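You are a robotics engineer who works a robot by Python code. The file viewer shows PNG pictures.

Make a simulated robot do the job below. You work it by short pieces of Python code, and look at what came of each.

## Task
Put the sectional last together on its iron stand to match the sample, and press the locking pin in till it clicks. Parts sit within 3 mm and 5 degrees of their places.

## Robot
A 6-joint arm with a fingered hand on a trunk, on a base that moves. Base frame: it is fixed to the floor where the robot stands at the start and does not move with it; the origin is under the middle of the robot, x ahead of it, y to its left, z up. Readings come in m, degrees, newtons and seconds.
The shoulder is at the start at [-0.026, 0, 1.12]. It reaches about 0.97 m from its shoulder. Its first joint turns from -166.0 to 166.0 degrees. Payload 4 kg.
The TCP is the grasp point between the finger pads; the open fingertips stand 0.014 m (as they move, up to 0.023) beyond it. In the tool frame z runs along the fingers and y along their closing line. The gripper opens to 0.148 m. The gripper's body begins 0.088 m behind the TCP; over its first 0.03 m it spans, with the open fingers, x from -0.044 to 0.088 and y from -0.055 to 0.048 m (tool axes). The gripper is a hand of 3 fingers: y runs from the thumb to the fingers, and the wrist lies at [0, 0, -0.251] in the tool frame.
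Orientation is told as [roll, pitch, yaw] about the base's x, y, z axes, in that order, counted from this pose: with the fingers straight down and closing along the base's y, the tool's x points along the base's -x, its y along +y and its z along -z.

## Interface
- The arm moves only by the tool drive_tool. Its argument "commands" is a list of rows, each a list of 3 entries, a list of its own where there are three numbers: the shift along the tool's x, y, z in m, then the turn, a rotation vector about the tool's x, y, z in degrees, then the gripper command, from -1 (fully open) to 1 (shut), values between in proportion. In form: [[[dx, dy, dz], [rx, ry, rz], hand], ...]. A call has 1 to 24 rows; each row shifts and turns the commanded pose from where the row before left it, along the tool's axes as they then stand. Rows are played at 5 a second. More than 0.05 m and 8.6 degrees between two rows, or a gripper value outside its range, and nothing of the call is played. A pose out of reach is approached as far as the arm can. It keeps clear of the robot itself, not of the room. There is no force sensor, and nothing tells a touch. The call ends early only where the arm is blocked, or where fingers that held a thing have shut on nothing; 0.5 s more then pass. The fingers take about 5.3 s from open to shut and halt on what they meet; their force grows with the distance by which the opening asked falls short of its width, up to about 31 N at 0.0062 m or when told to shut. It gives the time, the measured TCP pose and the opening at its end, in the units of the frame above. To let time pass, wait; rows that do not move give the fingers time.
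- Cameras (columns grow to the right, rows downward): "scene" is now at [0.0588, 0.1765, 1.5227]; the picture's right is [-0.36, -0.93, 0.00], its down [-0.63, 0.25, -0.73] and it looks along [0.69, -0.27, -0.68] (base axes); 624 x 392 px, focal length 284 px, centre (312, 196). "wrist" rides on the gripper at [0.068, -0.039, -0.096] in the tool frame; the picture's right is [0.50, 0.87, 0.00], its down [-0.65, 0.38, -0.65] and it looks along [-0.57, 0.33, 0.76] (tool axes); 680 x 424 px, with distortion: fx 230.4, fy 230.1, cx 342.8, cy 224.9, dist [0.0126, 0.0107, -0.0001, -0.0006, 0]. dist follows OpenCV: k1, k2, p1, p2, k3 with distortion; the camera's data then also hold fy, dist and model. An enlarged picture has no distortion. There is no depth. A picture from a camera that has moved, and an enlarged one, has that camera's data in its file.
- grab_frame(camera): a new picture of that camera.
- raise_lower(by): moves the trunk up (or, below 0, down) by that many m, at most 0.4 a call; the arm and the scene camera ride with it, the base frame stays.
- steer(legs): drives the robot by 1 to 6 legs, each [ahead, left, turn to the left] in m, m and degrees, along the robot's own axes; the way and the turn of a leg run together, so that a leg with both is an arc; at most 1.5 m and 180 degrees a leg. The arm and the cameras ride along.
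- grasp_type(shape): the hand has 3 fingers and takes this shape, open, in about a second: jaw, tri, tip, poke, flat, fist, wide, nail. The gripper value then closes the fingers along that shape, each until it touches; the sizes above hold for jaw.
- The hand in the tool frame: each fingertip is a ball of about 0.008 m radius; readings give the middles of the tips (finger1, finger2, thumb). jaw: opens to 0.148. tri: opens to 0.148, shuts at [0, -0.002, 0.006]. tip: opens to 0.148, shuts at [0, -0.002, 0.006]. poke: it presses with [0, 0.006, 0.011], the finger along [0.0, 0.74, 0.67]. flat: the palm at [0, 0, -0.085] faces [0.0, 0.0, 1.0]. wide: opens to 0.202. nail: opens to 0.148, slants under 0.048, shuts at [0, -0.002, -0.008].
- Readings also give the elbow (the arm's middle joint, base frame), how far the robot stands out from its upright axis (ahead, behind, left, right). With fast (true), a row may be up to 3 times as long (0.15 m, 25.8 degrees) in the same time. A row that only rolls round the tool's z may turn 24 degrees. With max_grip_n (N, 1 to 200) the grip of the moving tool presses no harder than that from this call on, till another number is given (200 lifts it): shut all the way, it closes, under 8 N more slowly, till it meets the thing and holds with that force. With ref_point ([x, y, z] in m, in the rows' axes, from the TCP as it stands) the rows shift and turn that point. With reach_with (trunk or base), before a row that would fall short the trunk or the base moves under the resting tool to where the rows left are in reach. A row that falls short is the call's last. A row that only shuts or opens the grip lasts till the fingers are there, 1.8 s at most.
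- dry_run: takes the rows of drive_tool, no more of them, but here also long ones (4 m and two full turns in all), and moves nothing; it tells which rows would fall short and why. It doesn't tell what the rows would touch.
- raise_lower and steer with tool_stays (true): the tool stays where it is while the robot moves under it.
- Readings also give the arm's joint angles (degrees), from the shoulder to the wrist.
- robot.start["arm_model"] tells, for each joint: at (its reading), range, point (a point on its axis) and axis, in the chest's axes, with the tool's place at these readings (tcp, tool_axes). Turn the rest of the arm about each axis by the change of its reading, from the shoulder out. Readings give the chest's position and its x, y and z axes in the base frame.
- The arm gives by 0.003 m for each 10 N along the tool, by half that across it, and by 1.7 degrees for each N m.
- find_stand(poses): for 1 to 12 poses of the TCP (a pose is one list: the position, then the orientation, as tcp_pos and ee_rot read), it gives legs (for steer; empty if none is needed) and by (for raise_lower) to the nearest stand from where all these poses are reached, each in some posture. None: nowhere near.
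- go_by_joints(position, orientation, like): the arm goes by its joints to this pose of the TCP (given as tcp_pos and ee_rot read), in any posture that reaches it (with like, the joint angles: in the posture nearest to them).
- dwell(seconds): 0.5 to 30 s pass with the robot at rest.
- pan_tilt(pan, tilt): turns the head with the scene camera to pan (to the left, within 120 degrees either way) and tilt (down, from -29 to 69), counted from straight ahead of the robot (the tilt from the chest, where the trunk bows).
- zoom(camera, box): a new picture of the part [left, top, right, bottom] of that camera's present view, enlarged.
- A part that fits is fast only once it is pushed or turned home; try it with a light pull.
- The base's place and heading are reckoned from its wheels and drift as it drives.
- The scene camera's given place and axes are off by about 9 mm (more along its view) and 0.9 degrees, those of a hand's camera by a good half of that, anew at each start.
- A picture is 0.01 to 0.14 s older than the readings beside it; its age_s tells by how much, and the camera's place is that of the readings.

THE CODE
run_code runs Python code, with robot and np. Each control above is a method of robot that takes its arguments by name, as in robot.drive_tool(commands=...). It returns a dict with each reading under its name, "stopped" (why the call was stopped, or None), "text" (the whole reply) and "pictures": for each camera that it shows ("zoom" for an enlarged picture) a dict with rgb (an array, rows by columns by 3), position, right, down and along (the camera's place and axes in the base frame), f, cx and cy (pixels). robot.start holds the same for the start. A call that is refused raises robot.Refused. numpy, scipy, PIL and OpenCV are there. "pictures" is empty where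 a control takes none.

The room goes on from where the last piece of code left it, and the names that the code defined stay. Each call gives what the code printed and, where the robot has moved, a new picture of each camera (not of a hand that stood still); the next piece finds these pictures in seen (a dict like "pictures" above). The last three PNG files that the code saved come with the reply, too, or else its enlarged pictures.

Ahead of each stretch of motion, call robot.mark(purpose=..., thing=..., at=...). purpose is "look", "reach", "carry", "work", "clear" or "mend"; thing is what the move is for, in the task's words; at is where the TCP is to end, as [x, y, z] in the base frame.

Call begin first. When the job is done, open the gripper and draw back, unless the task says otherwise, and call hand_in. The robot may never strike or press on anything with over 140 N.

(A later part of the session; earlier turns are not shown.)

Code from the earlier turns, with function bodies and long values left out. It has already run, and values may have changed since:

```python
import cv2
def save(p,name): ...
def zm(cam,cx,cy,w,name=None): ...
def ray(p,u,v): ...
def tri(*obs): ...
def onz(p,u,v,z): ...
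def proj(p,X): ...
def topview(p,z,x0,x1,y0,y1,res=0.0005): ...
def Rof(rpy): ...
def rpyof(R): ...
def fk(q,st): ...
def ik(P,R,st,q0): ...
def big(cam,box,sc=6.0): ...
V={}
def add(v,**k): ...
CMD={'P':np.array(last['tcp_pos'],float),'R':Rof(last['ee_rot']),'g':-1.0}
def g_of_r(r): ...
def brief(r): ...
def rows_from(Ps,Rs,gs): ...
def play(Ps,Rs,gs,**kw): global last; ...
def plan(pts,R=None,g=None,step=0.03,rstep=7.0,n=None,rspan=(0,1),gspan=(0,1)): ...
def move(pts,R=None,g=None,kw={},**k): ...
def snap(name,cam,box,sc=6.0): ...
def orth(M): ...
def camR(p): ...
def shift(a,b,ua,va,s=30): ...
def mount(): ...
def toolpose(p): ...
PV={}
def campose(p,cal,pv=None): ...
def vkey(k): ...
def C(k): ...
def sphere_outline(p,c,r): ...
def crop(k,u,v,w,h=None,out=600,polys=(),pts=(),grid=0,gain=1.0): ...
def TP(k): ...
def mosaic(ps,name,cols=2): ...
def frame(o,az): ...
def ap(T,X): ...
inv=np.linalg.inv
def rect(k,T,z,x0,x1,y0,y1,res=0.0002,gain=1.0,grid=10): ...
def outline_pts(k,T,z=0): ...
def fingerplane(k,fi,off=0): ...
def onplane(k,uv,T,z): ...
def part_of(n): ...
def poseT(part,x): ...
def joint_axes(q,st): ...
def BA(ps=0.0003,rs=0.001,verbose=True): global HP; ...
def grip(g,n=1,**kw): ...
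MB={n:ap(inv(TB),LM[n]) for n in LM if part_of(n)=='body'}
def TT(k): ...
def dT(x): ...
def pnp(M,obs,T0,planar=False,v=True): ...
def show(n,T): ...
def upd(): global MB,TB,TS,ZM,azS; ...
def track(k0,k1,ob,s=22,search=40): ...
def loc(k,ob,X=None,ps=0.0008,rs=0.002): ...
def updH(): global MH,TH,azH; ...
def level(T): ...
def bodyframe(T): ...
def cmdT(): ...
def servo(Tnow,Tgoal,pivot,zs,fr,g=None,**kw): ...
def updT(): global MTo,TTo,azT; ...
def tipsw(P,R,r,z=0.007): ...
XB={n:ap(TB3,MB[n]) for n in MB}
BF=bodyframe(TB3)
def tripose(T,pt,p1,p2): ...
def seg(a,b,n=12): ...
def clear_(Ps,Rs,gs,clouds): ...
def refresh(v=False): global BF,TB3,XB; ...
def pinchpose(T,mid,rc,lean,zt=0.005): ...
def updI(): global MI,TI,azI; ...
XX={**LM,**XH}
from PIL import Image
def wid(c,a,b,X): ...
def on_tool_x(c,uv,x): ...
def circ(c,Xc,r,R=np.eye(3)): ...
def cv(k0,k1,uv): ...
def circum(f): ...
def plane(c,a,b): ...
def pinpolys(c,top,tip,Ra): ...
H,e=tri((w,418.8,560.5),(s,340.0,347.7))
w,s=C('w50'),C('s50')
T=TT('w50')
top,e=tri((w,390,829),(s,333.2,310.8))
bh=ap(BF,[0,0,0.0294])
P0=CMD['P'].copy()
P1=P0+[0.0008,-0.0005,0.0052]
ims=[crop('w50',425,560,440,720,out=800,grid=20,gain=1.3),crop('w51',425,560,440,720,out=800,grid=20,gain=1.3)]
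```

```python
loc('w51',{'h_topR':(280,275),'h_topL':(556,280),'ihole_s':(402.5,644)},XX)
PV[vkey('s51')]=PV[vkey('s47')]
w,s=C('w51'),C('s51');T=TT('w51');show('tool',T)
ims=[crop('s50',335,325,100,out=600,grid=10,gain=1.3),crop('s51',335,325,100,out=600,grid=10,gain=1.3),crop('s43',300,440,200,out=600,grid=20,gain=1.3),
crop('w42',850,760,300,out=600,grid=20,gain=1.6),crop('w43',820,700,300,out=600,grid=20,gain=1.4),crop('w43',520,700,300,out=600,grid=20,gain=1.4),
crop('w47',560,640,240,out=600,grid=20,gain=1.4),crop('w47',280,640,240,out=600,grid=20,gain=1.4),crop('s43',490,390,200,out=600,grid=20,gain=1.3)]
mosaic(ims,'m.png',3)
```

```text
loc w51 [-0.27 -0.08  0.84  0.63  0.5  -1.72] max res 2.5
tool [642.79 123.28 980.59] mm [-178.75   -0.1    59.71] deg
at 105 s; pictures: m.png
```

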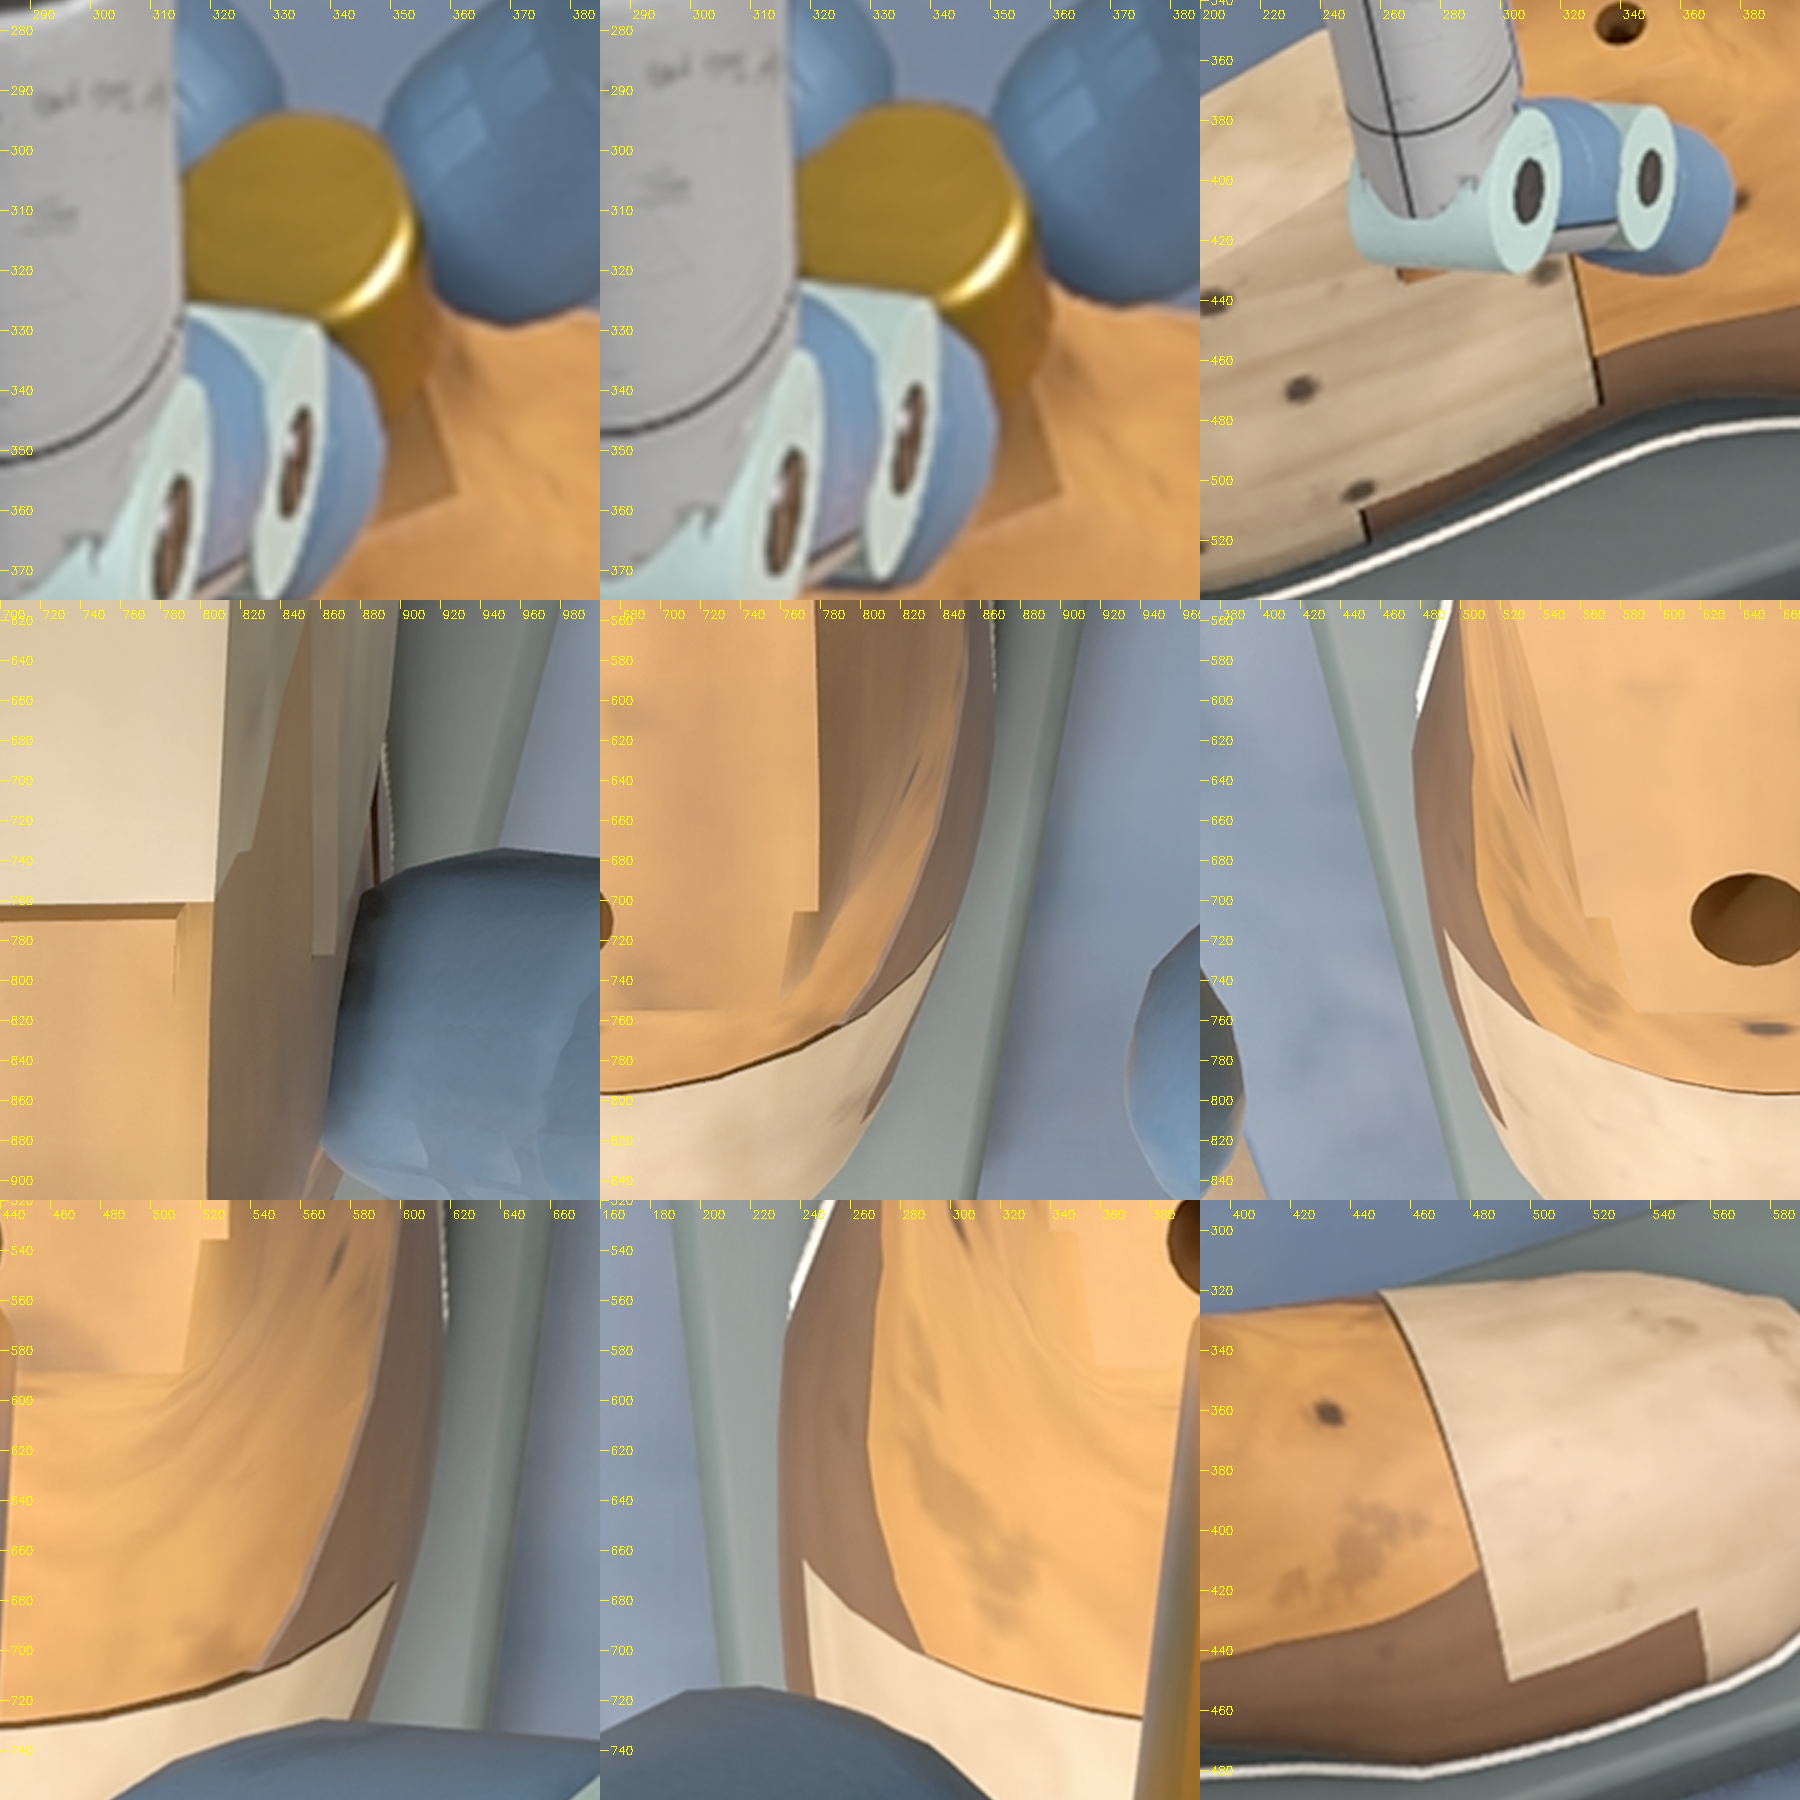

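```python
P0=CMD['P'].copy()
d=np.array([0.0007,0,0])
play([P0+d+[0,0,0.0004],P0+d,P0+d-[0,0,0.002],P0+d-[0,0,0.004],P0+d-[0,0,0.0055]],[CMD['R']]*5,[CMD['g']]*5)
snap('w52','wrist',[270,90,410,270],6)
snap('s52','scene',[220,215,335,324])['key']='w52'
ims=[crop('w51',425,560,440,720,out=800,grid=20,gain=1.3),crop('w52',425,560,440,720,out=800,grid=20,gain=1.3)]
Image.fromarray(np.hstack(ims)).save('m.png')
```

```text
t 106.6 stopped None tcp [0.6436, 0.1226, 0.9799] rot [-1.2, 0.3, -120.2] open 0.017 q [-14.9, 18.5, 0.0, 107.3, -1.4, 47.4, 46.1]
 cmd [0.6434 0.1225 0.9755] [  -1.3679    0.4084 -120.0049]  meas-cmd mm [0.1713 0.094  4.4454] chest [0.1577, 0.0007, 1.1253]
 tips [[0.0104, 0.0058, 0.0034], [-0.0111, 0.0058, 0.0035], [-0.0001, -0.0146, 0.0055]] r [0.0119 0.0125 0.0146]
at 107 s; pictures: scene, wrist, w52.png, s52.png, m.png
```

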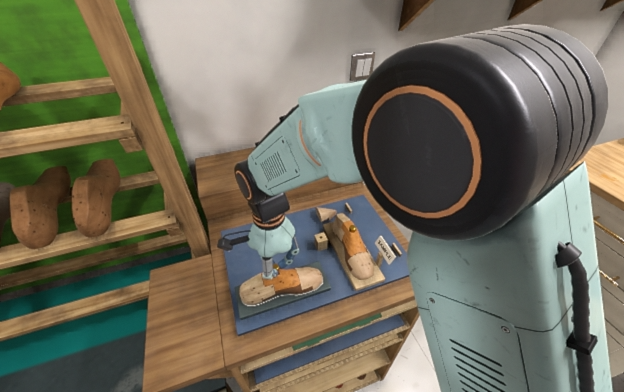

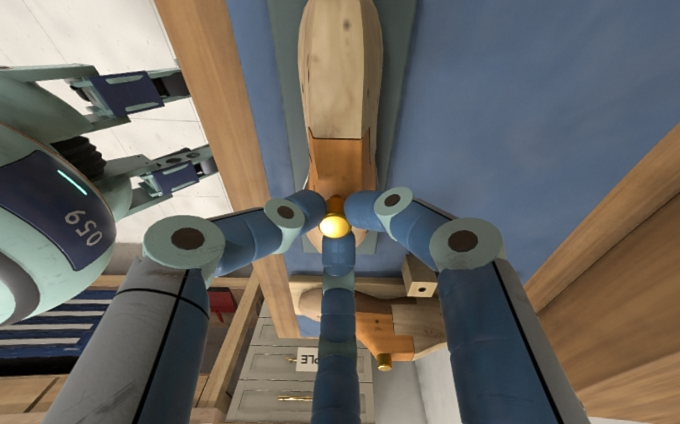

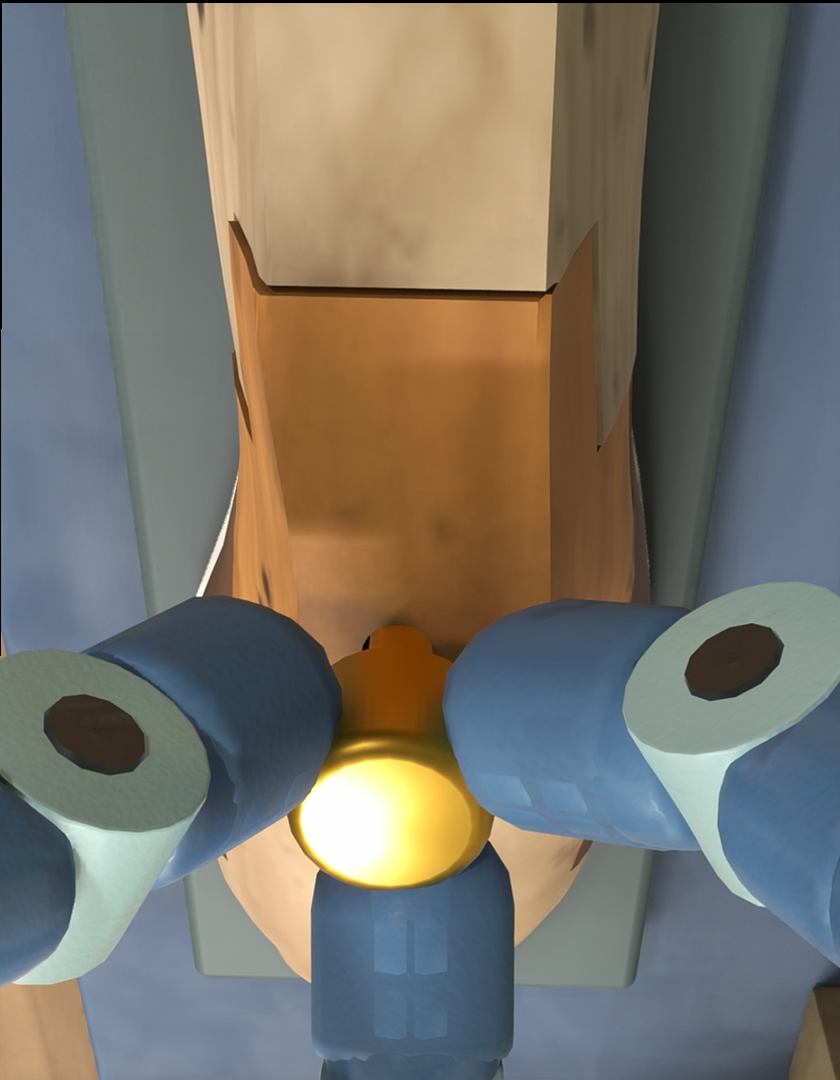

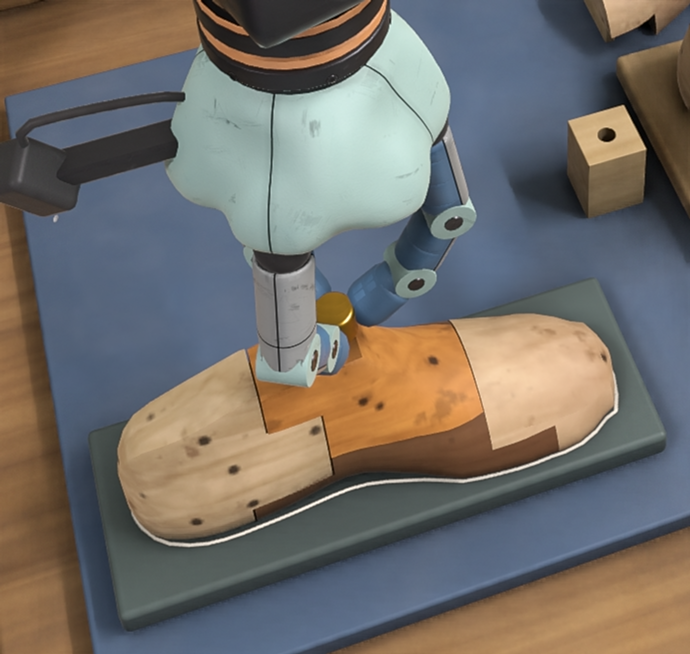

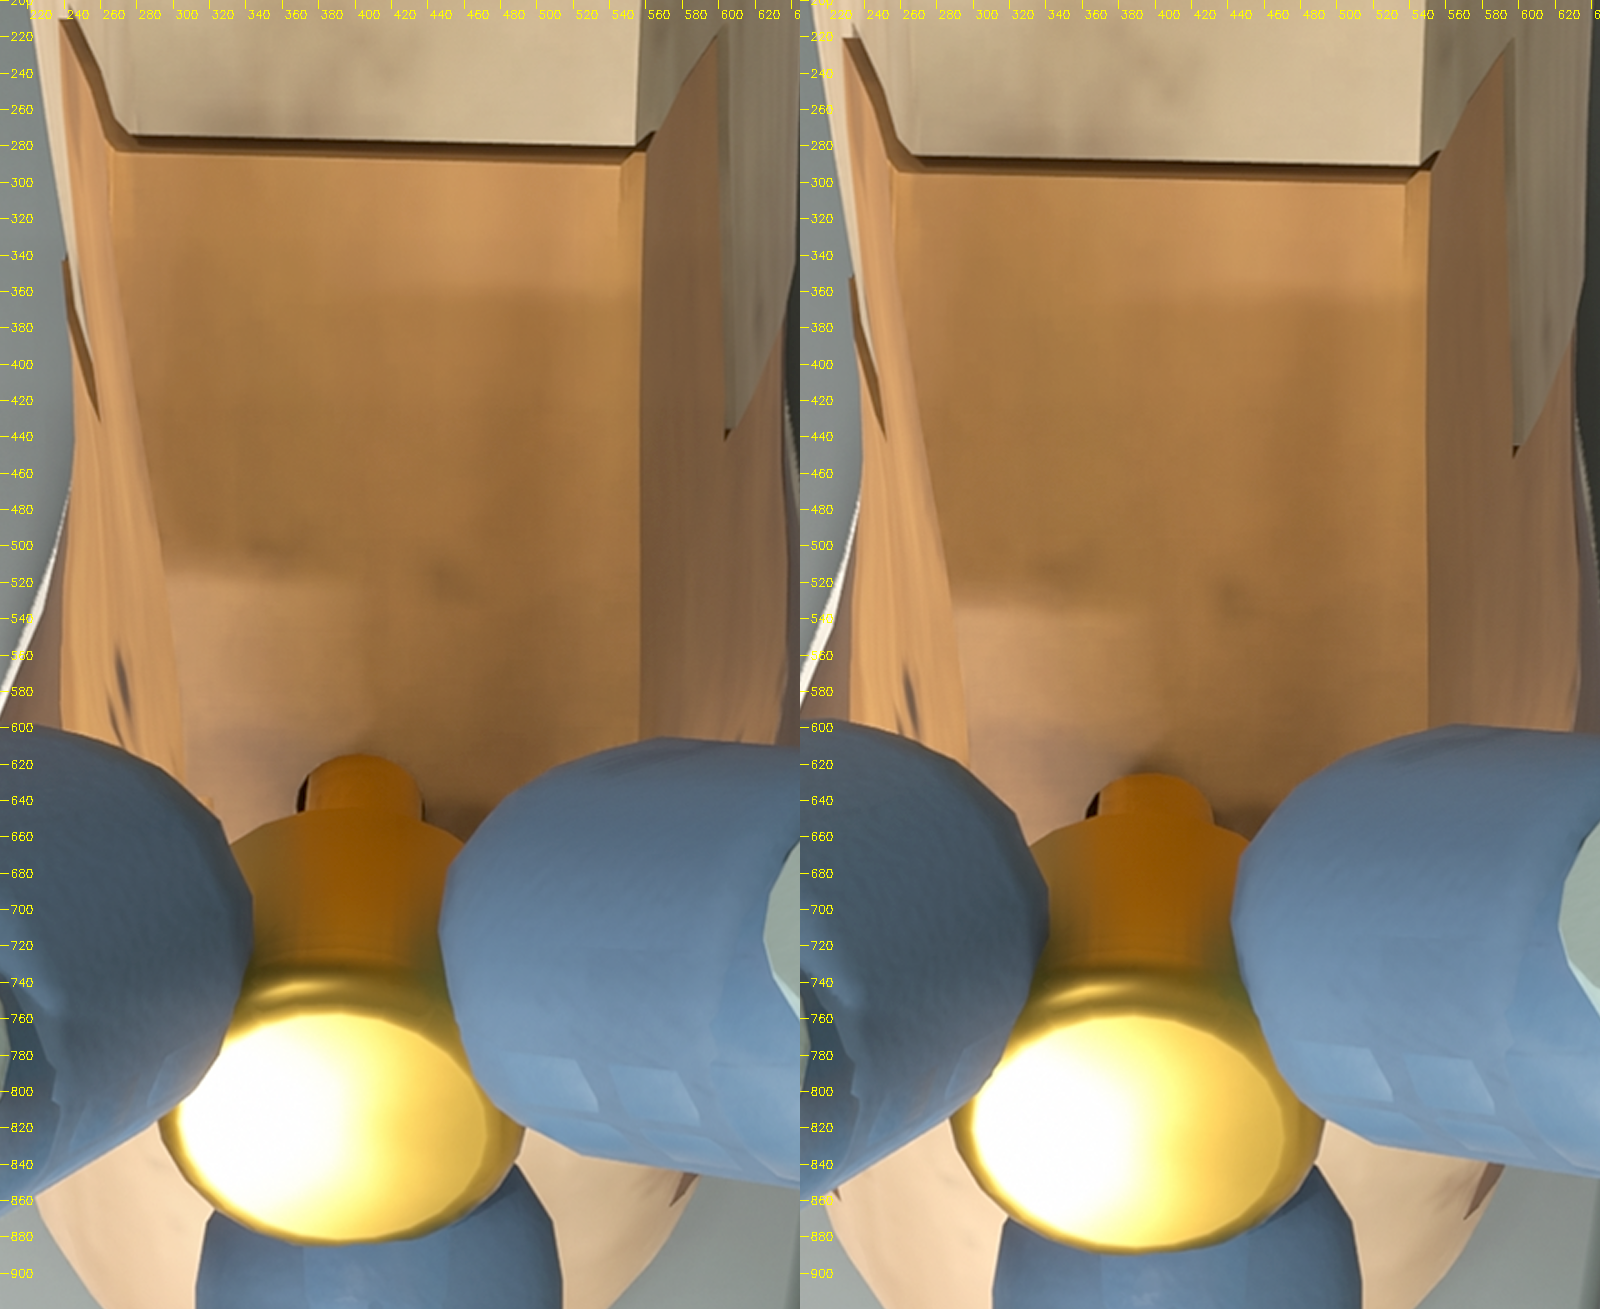

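```python
from scipy.ndimage import map_coordinates, gaussian_filter1d
def edge(k,u,v,du=8,dv=3,ch=None,vert=False):
    im=V[k]['rgb'].astype(float)
    xs=np.arange(-du,du+.01,0.1)
    prof=np.zeros((len(xs),3))
    for o in np.linspace(-dv,dv,7):
        for c in range(3):
            prof[:,c]+=map_coordinates(im[...,c],[v+xs,np.full_like(xs,u+o)] if vert else [np.full_like(xs,v+o),u+xs],order=1)
    g=np.linalg.norm(gaussian_filter1d(prof,7,axis=0,order=1,mode='nearest'),axis=1)
    return round((v if vert else u)+xs[np.argmax(g)],1)
print(proj(C('w52'),np.array([XX['h_topR'],XX['h_topL']])))
loc('w52',{'h_topR':(272,286),'h_topL':(546.5,291),'ihole_s':(397,654.5)},XX)
loc('w51',{'h_topR':(277.5,274),'h_topL':(554.5,280),'ihole_s':(403.5,644)},XX)
loc('w50',{'h_topR':(286,289.5),'h_topL':(564,296),'ihole_s':(410.5,657)},XX)
for k,hu,iu,hl,hr,hv,sl,sr,sv in[('w50',566,566,289,494,822,378,440,650),('w51',556,557,291,493,812,374,436,640),('w52',548,550,288,491,815,369,431,648)]:
    c=C(k)
    a=edge(k,hu,255,5,5);b=edge(k,iu,400,5,10);b2=edge(k,iu,580,5,10)
    l,r=edge(k,hl,hv,5,2),edge(k,hr,hv+14,5,2);l2,r2=edge(k,sl,sv,3,2),edge(k,sr,sv,3,2)
    print(k,a,b,b2,l,r,l2,r2)
    print('  heel edge',onz(c,a,255,0.955)[0]*1000,'instep edge',onz(c,b,400,0.955)[0]*1000,onz(c,b2,580,0.955)[0]*1000,'head',onz(c,(l+r)/2,hv+7,0.9787)*1000,'shaft',onz(c,(l2+r2)/2,sv+5,0.955)*1000)
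    show('  tool',TT(k))
ims=[crop(k,400,760,300,out=600,grid=20,gain=1.3) for k in('w50','w51','w52')]+[crop(k,u,v,100,out=600,grid=10,gain=1.6) for k,u,v in(('w50',410,650),('w51',403,640),('w52',397,648))]+[crop(k,610,v,200,out=600,grid=20,gain=1.6) for k,v in(('w50',520),('w51',510),('w52',515))]
mosaic(ims,'m.png',3)
```

```text
[[268.8496 287.2053]
 [550.2663 289.9149]]
loc w52 [ 0.1   0.18  0.81  1.3   0.34 -2.4 ] max res 3.6
loc w51 [-0.11 -0.17  0.68  0.5   0.6  -3.16] max res 3.6
loc w50 [-0.22  0.1  -0.78  1.22  0.81 -2.16] max res 3.1
w50 565.3 565.8 564.8 289.5 492.7 376.2 440.5
  heel edge 654.7115642900931 instep edge 655.3426045696261 656.1160995525701 head [641.2341 122.931  978.7   ] shaft [641.7939 124.0801 955.    ]
  tool [642.12 124.18 979.76] mm [-178.76   -0.11   59.6 ] deg
w51 554.9 556.7 556.6 294.8 492.6 373.0 436.4
  heel edge 654.6455318521894 instep edge 655.3360566669569 656.1306178790139 head [642.1468 122.4448 978.7   ] shaft [642.1472 123.7617 955.    ]
  tool [642.83 123.19 980.44] mm [-178.75   -0.09   59.62] deg
w52 546.6 549.2 550.1 287.0 491.0 368.3 431.7
  heel edge 654.5440538255805 instep edge 655.2437970580544 656.0524504274013 head [642.2879 123.2502 978.7   ] shaft [642.2443 123.9621 955.    ]
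  tool [643.34 123.91 979.95] mm [-178.74   -0.27   59.59] deg
at 107 s; pictures: m.png
```

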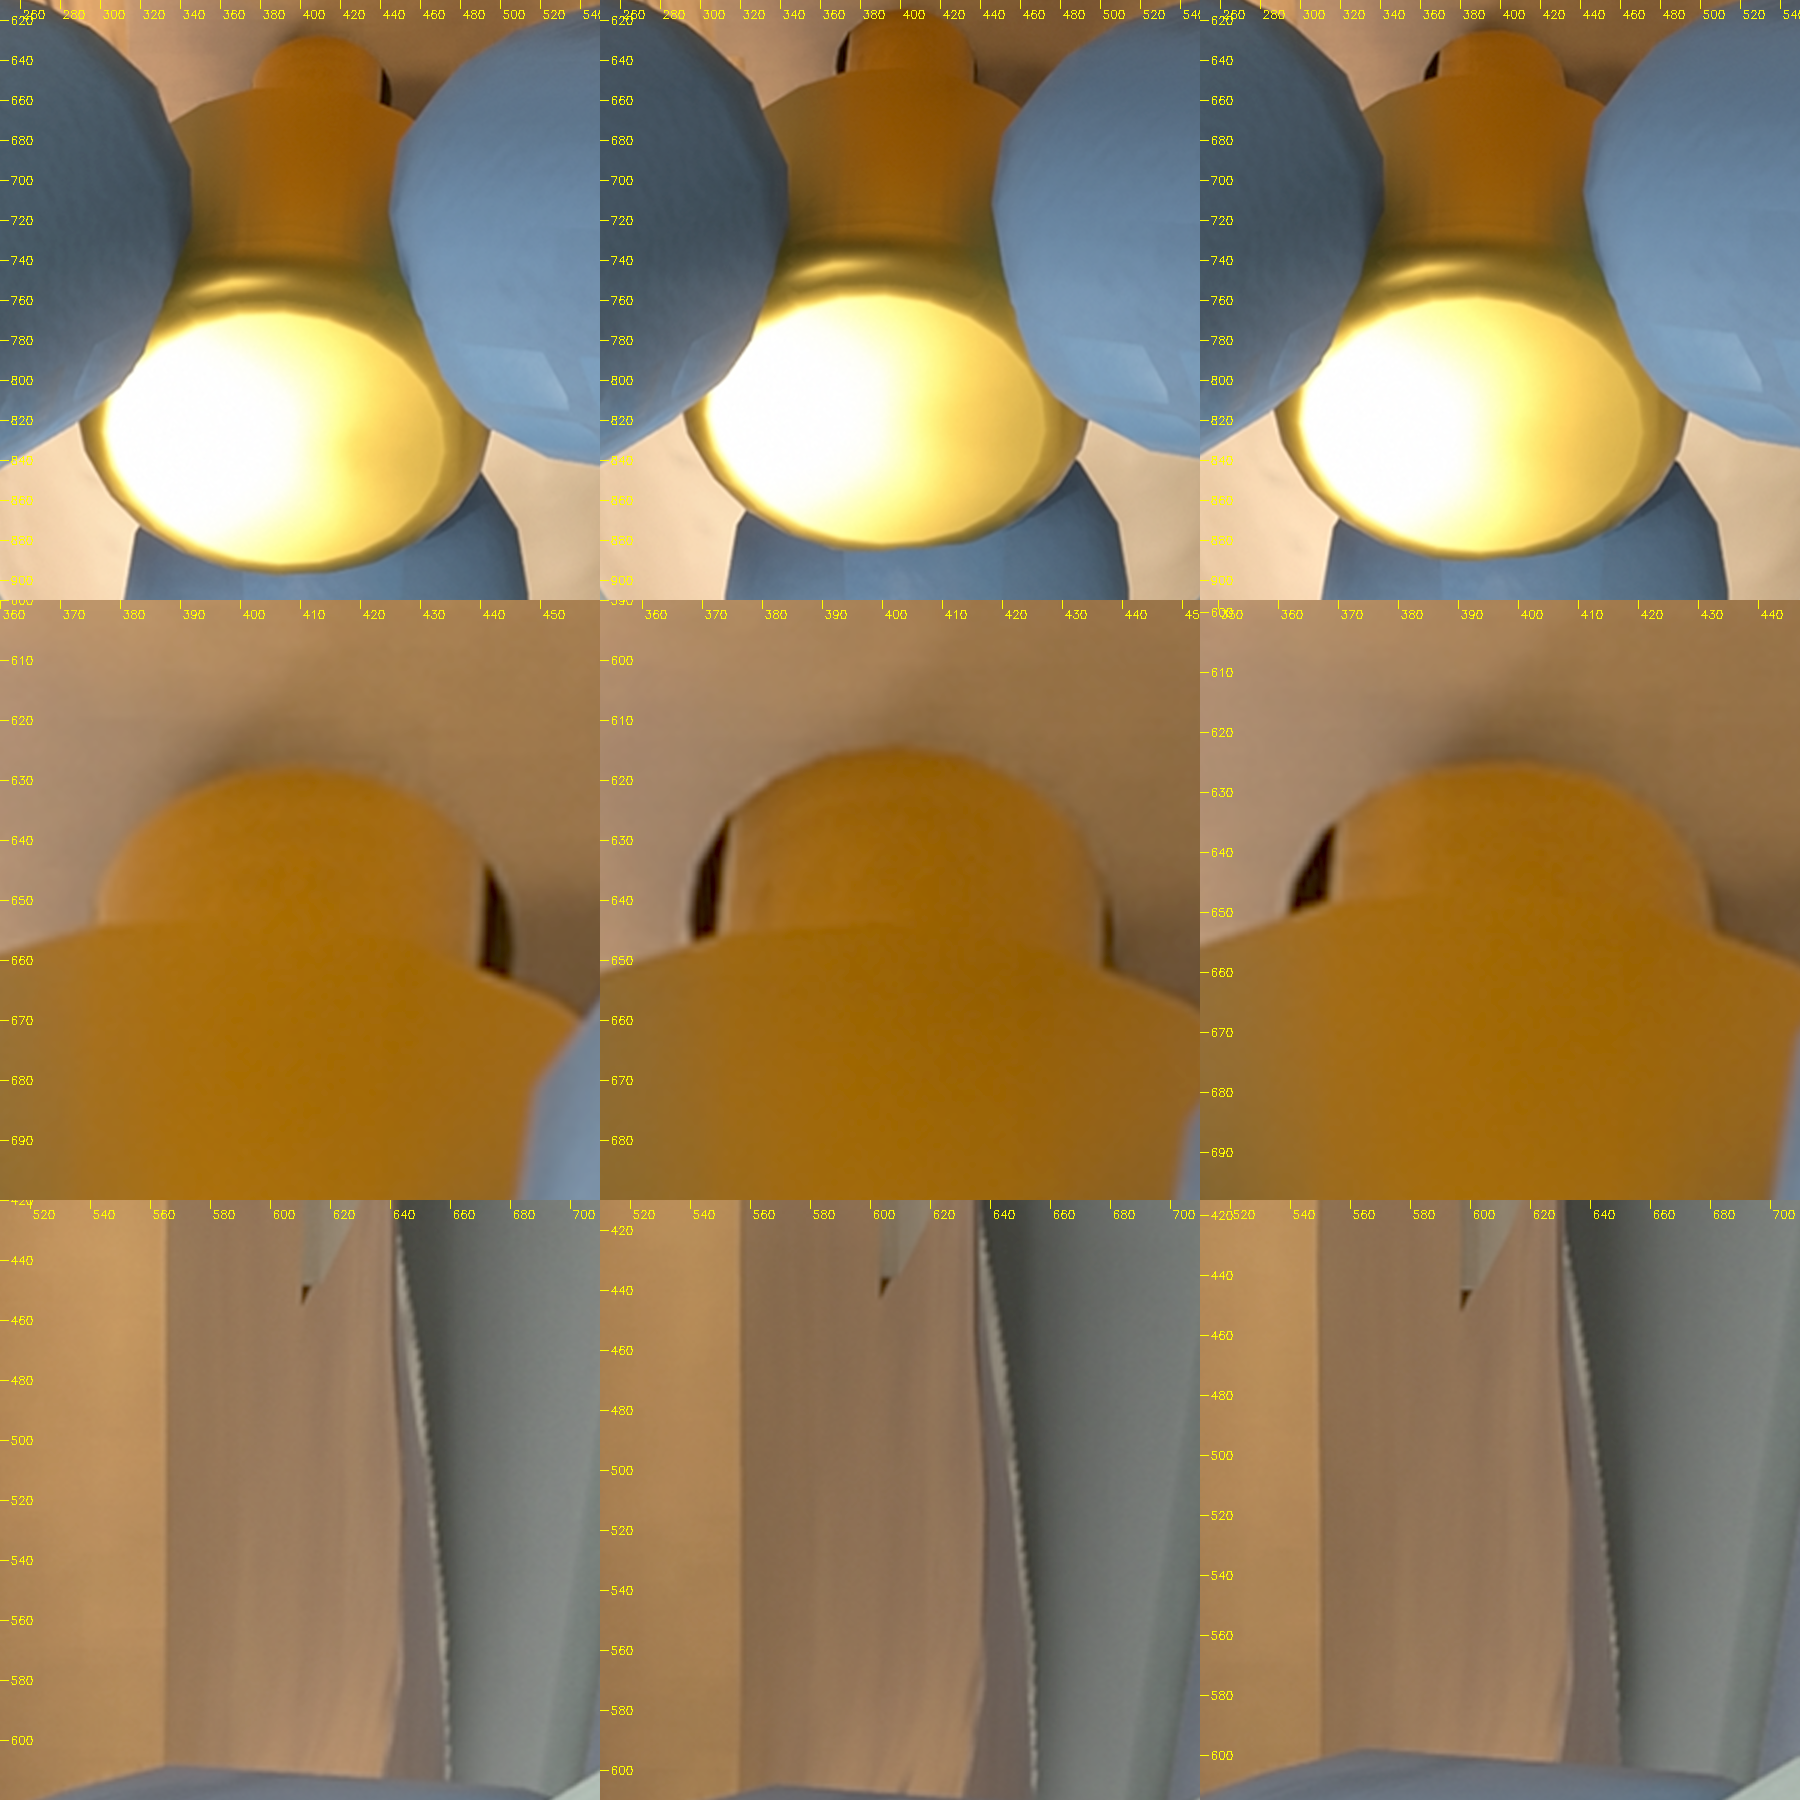

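```python
P0=CMD['P'].copy()
play([P0,P0-[0,0,0.0015],P0-[0,0,0.003],P0-[0,0,0.0045]],[CMD['R']]*4,[CMD['g']]*4,max_grip_n=24)
snap('w53','wrist',[270,90,410,270],6)
snap('s53','scene',[220,215,335,324])['key']='w53'
```

```text
t 107.8 stopped None tcp [0.6443, 0.1238, 0.9743] rot [-1.2, 0.3, -120.2] open 0.0188 q [-14.9, 19.0, 0.0, 107.4, -1.4, 46.7, 46.1]
 cmd [0.6434 0.1225 0.971 ] [  -1.3679    0.4084 -120.0049]  meas-cmd mm [0.8713 1.294  3.3454] chest [0.1576, 0.0007, 1.1252]
 tips [[0.0099, 0.0072, 0.0041], [-0.0113, 0.0072, 0.0037], [-0.0004, -0.0137, 0.0035]] r [0.0122 0.0134 0.0137]
at 108 s; pictures: scene, wrist, w53.png, s53.png
```

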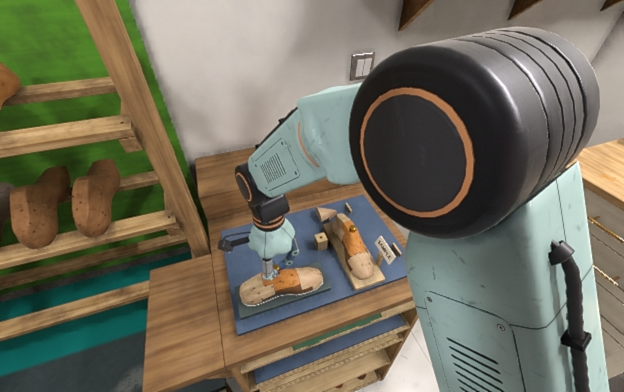

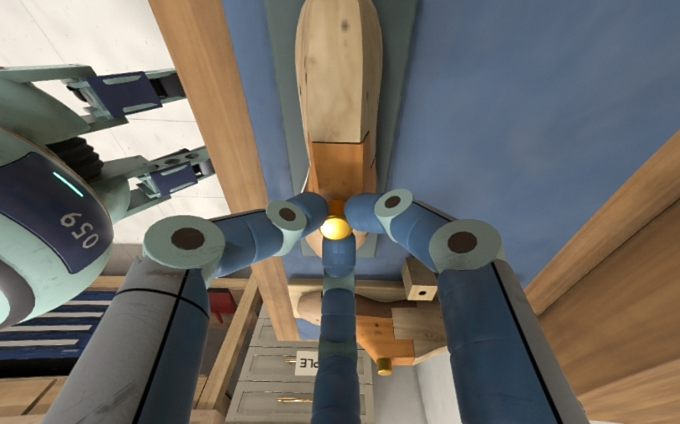

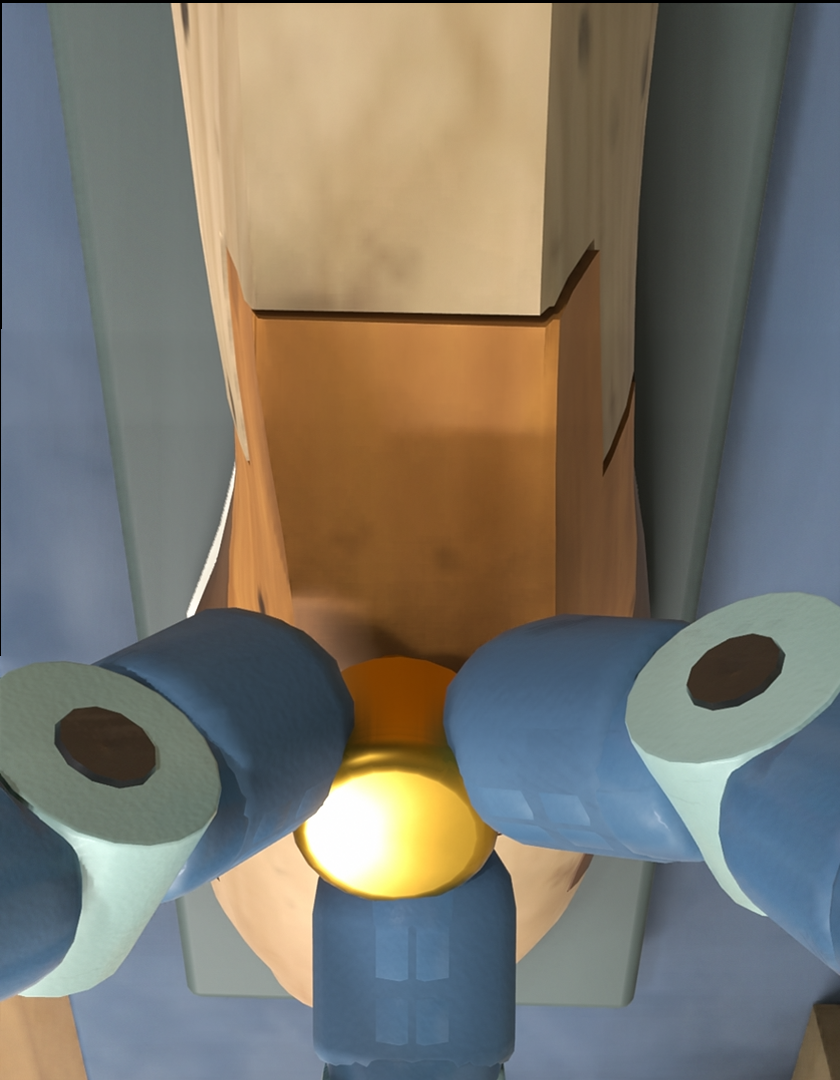

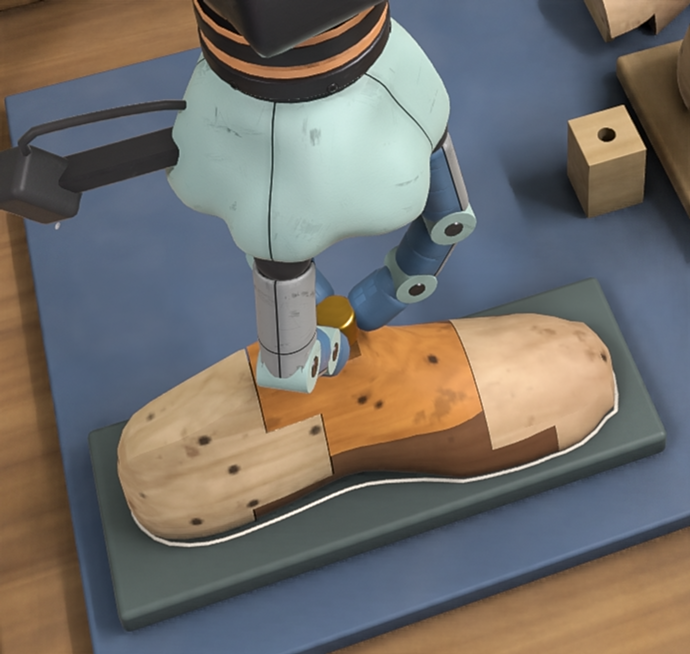

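```python
def locw(k,hr,hl,c1,c2):
    loc(k,{'h_topR':hr,'h_topL':hl,'sc1':c1,'sc2':c2},XS)
w50=C('w50')
XS={'h_topR':onz(w50,286,289.5,0.955),'h_topL':onz(w50,564,296,0.955),'sc1':onz(w50,205,975,0.884),'sc2':onz(w50,641,986,0.884)}
ims=[crop(k,u,v,60,out=400,grid=10,pts=[(u,v)]) for k,L in(('w50',[(286,289.5),(564,296),(205,975),(641,986)]),('w53',[(255,309.5),(541,316),(189,993),(631,1004)])) for u,v in L]
ims+=[crop('s52',335,325,80,out=400,grid=10),crop('s53',335,325,80,out=400,grid=10),crop('w53',396,830,240,out=400,grid=20),crop('s46',545,265,80,out=400,grid=10)]
mosaic(ims,'m.png',4)
locw('w53',(255,309.5),(541,316),(189,993),(631,1004))
PV[vkey('s53')]=PV[vkey('s50')]
w,s=C('w53'),C('s53');T=TT('w53');show('tool',T)
top,e=tri((w,395,833),(s,334.5,313.5));print('top',top,e,(top-H)*1000,ap(inv(T),top))
```

```text
loc w53 [-0.45 -1.85 -0.22  0.87  0.81 -1.12] max res 0.4
tool [644.05 124.17 975.51] mm [-178.85   -0.25   59.68] deg
top [0.6433 0.1237 0.9754] [np.float64(0.0003620062837942268), np.float64(0.0003620062837943283)] [ 1.5613 -0.2353 20.6679] [-0.0008 -0.0004  0.0002]
at 108 s; pictures: m.png
```

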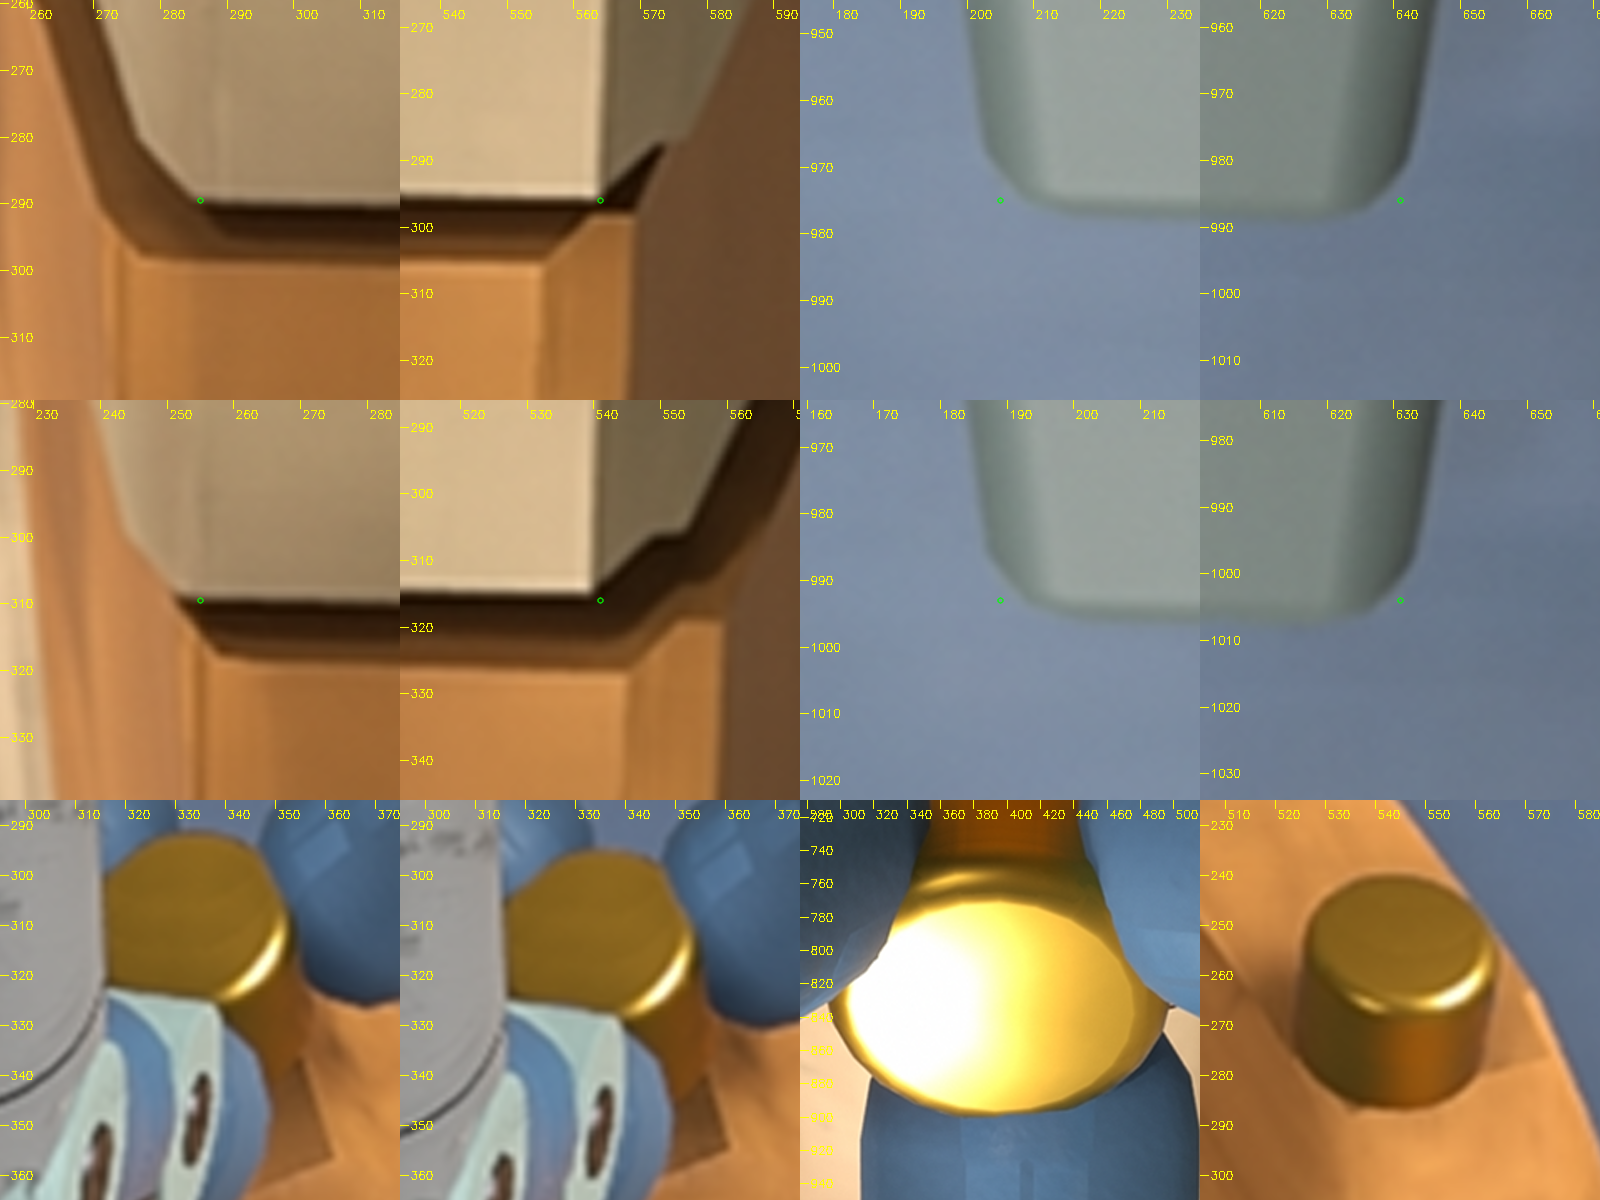

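```python
P0=CMD['P'].copy()
robot.mark(purpose='work',thing='locking pin',at=[P0[0]-0.0009,P0[1],0.967])
play([P0+[-0.0005,0,-0.001],P0+[-0.0009,0,-0.0035],P0+[-0.0009,0,-0.006],P0+[-0.0009,0,-0.0085],P0+[-0.0009,0,-0.0105],P0+[-0.0009,0,-0.0115]],[CMD['R']]*6,[CMD['g']]*6)
snap('w54','wrist',[270,90,410,270],6)
snap('s54','scene',[220,215,335,324])['key']='w54'
```

```text
t 109.2 stopped None tcp [0.6451, 0.1239, 0.9674] rot [-1.4, 0.5, -120.3] open 0.0185 q [-14.8, 19.7, 0.0, 107.8, -1.1, 45.5, 45.8]
 cmd [0.6425 0.1225 0.9595] [  -1.3679    0.4084 -120.0049]  meas-cmd mm [2.5713 1.394  7.9454] chest [0.1573, 0.0005, 1.1253]
 tips [[0.0099, 0.0072, 0.0041], [-0.0113, 0.0072, 0.0037], [-0.0004, -0.0137, 0.0035]] r [0.0122 0.0134 0.0137]
at 109 s; pictures: scene, wrist, w54.png, s54.png
```

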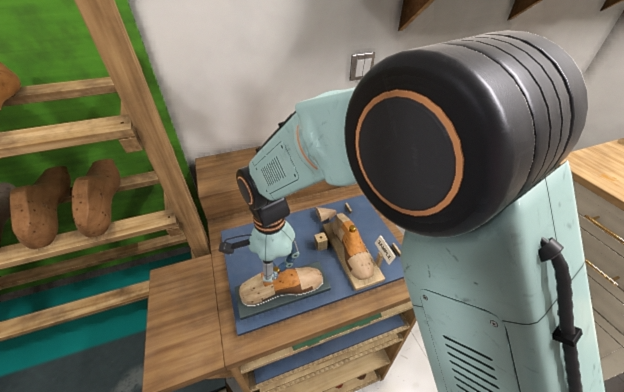

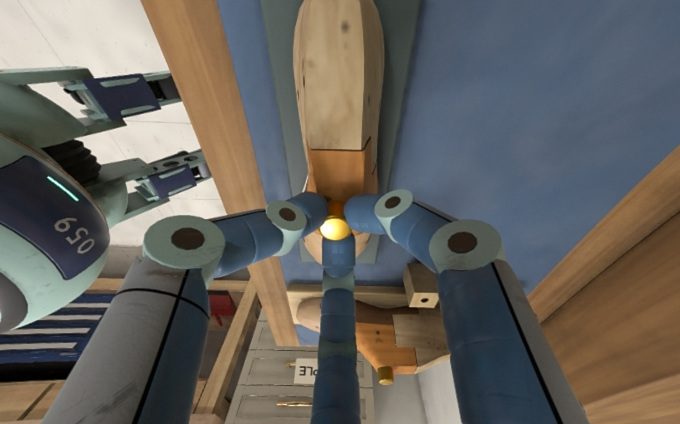

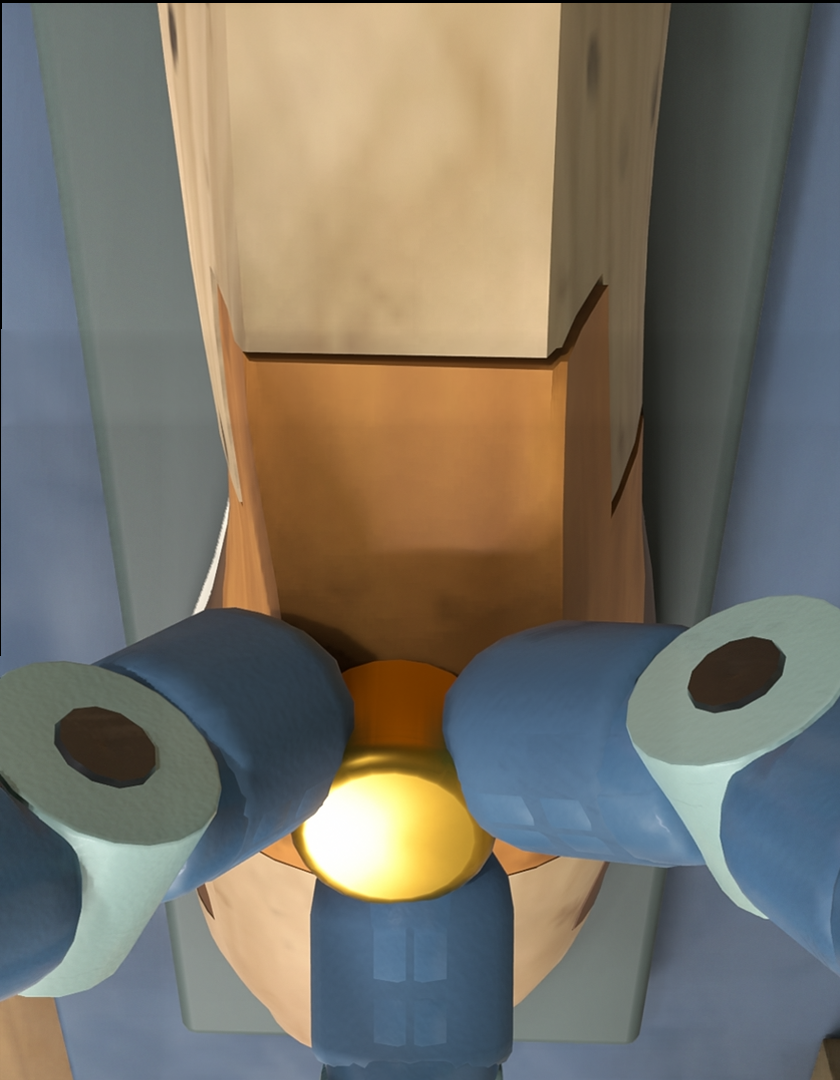

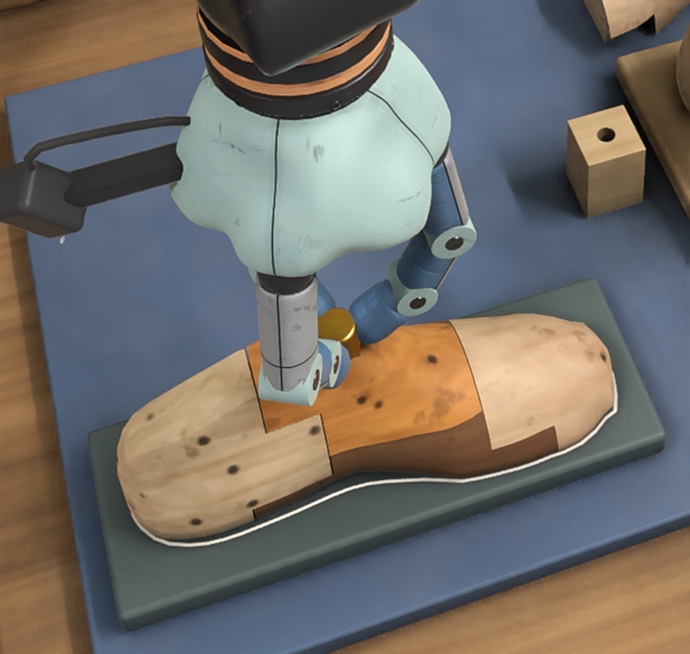

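```python
L54=[(245,351),(547,357.5),(185,1029),(638,1041)]
locw('w54',*L54)
loc('s54',{'pb1':(588,165.3),'pb2':(645,147.8)},XX)
w,s=C('w54'),C('s54');T=TT('w54');show('tool',T)
top,e=tri((w,392,836),(s,336,324.5));print('top',top,e,(top-H)*1000,ap(inv(T),top))
snap('w54b','wrist',[340,330,440,400],6)['key']='w54'
ims=[crop('w54',u,v,60,out=450,grid=10,pts=[(u,v)]) for u,v in L54]
ims+=[crop('s54',340,335,80,out=450,grid=10,pts=[(336,324.5)]),crop('w54',396,780,280,out=450,grid=20,pts=[(392,836)]),crop('s54',617,160,80,out=450,grid=10,pts=[(588,165.3),(645,147.8)]),crop('w54b',275,260,200,out=450,grid=20)]
mosaic(ims,'m.png',4)
```

```text
loc w54 [ 0.59 -0.99 -0.33  0.92  1.57 -3.17] max res 1.0
loc s54 [-0.09 -0.01 -0.09  0.1   0.59 -0.15] max res 0.3
tool [643.85 124.29 967.77] mm [-178.6    -0.49   59.61] deg
top [0.643  0.1236 0.968 ] [np.float64(0.00020389593613421488), np.float64(0.00020389593613410082)] [ 1.2435 -0.2518 13.3264] [-0.001  -0.0004 -0.0002]
at 109 s; pictures: w54b.png, m.png
```

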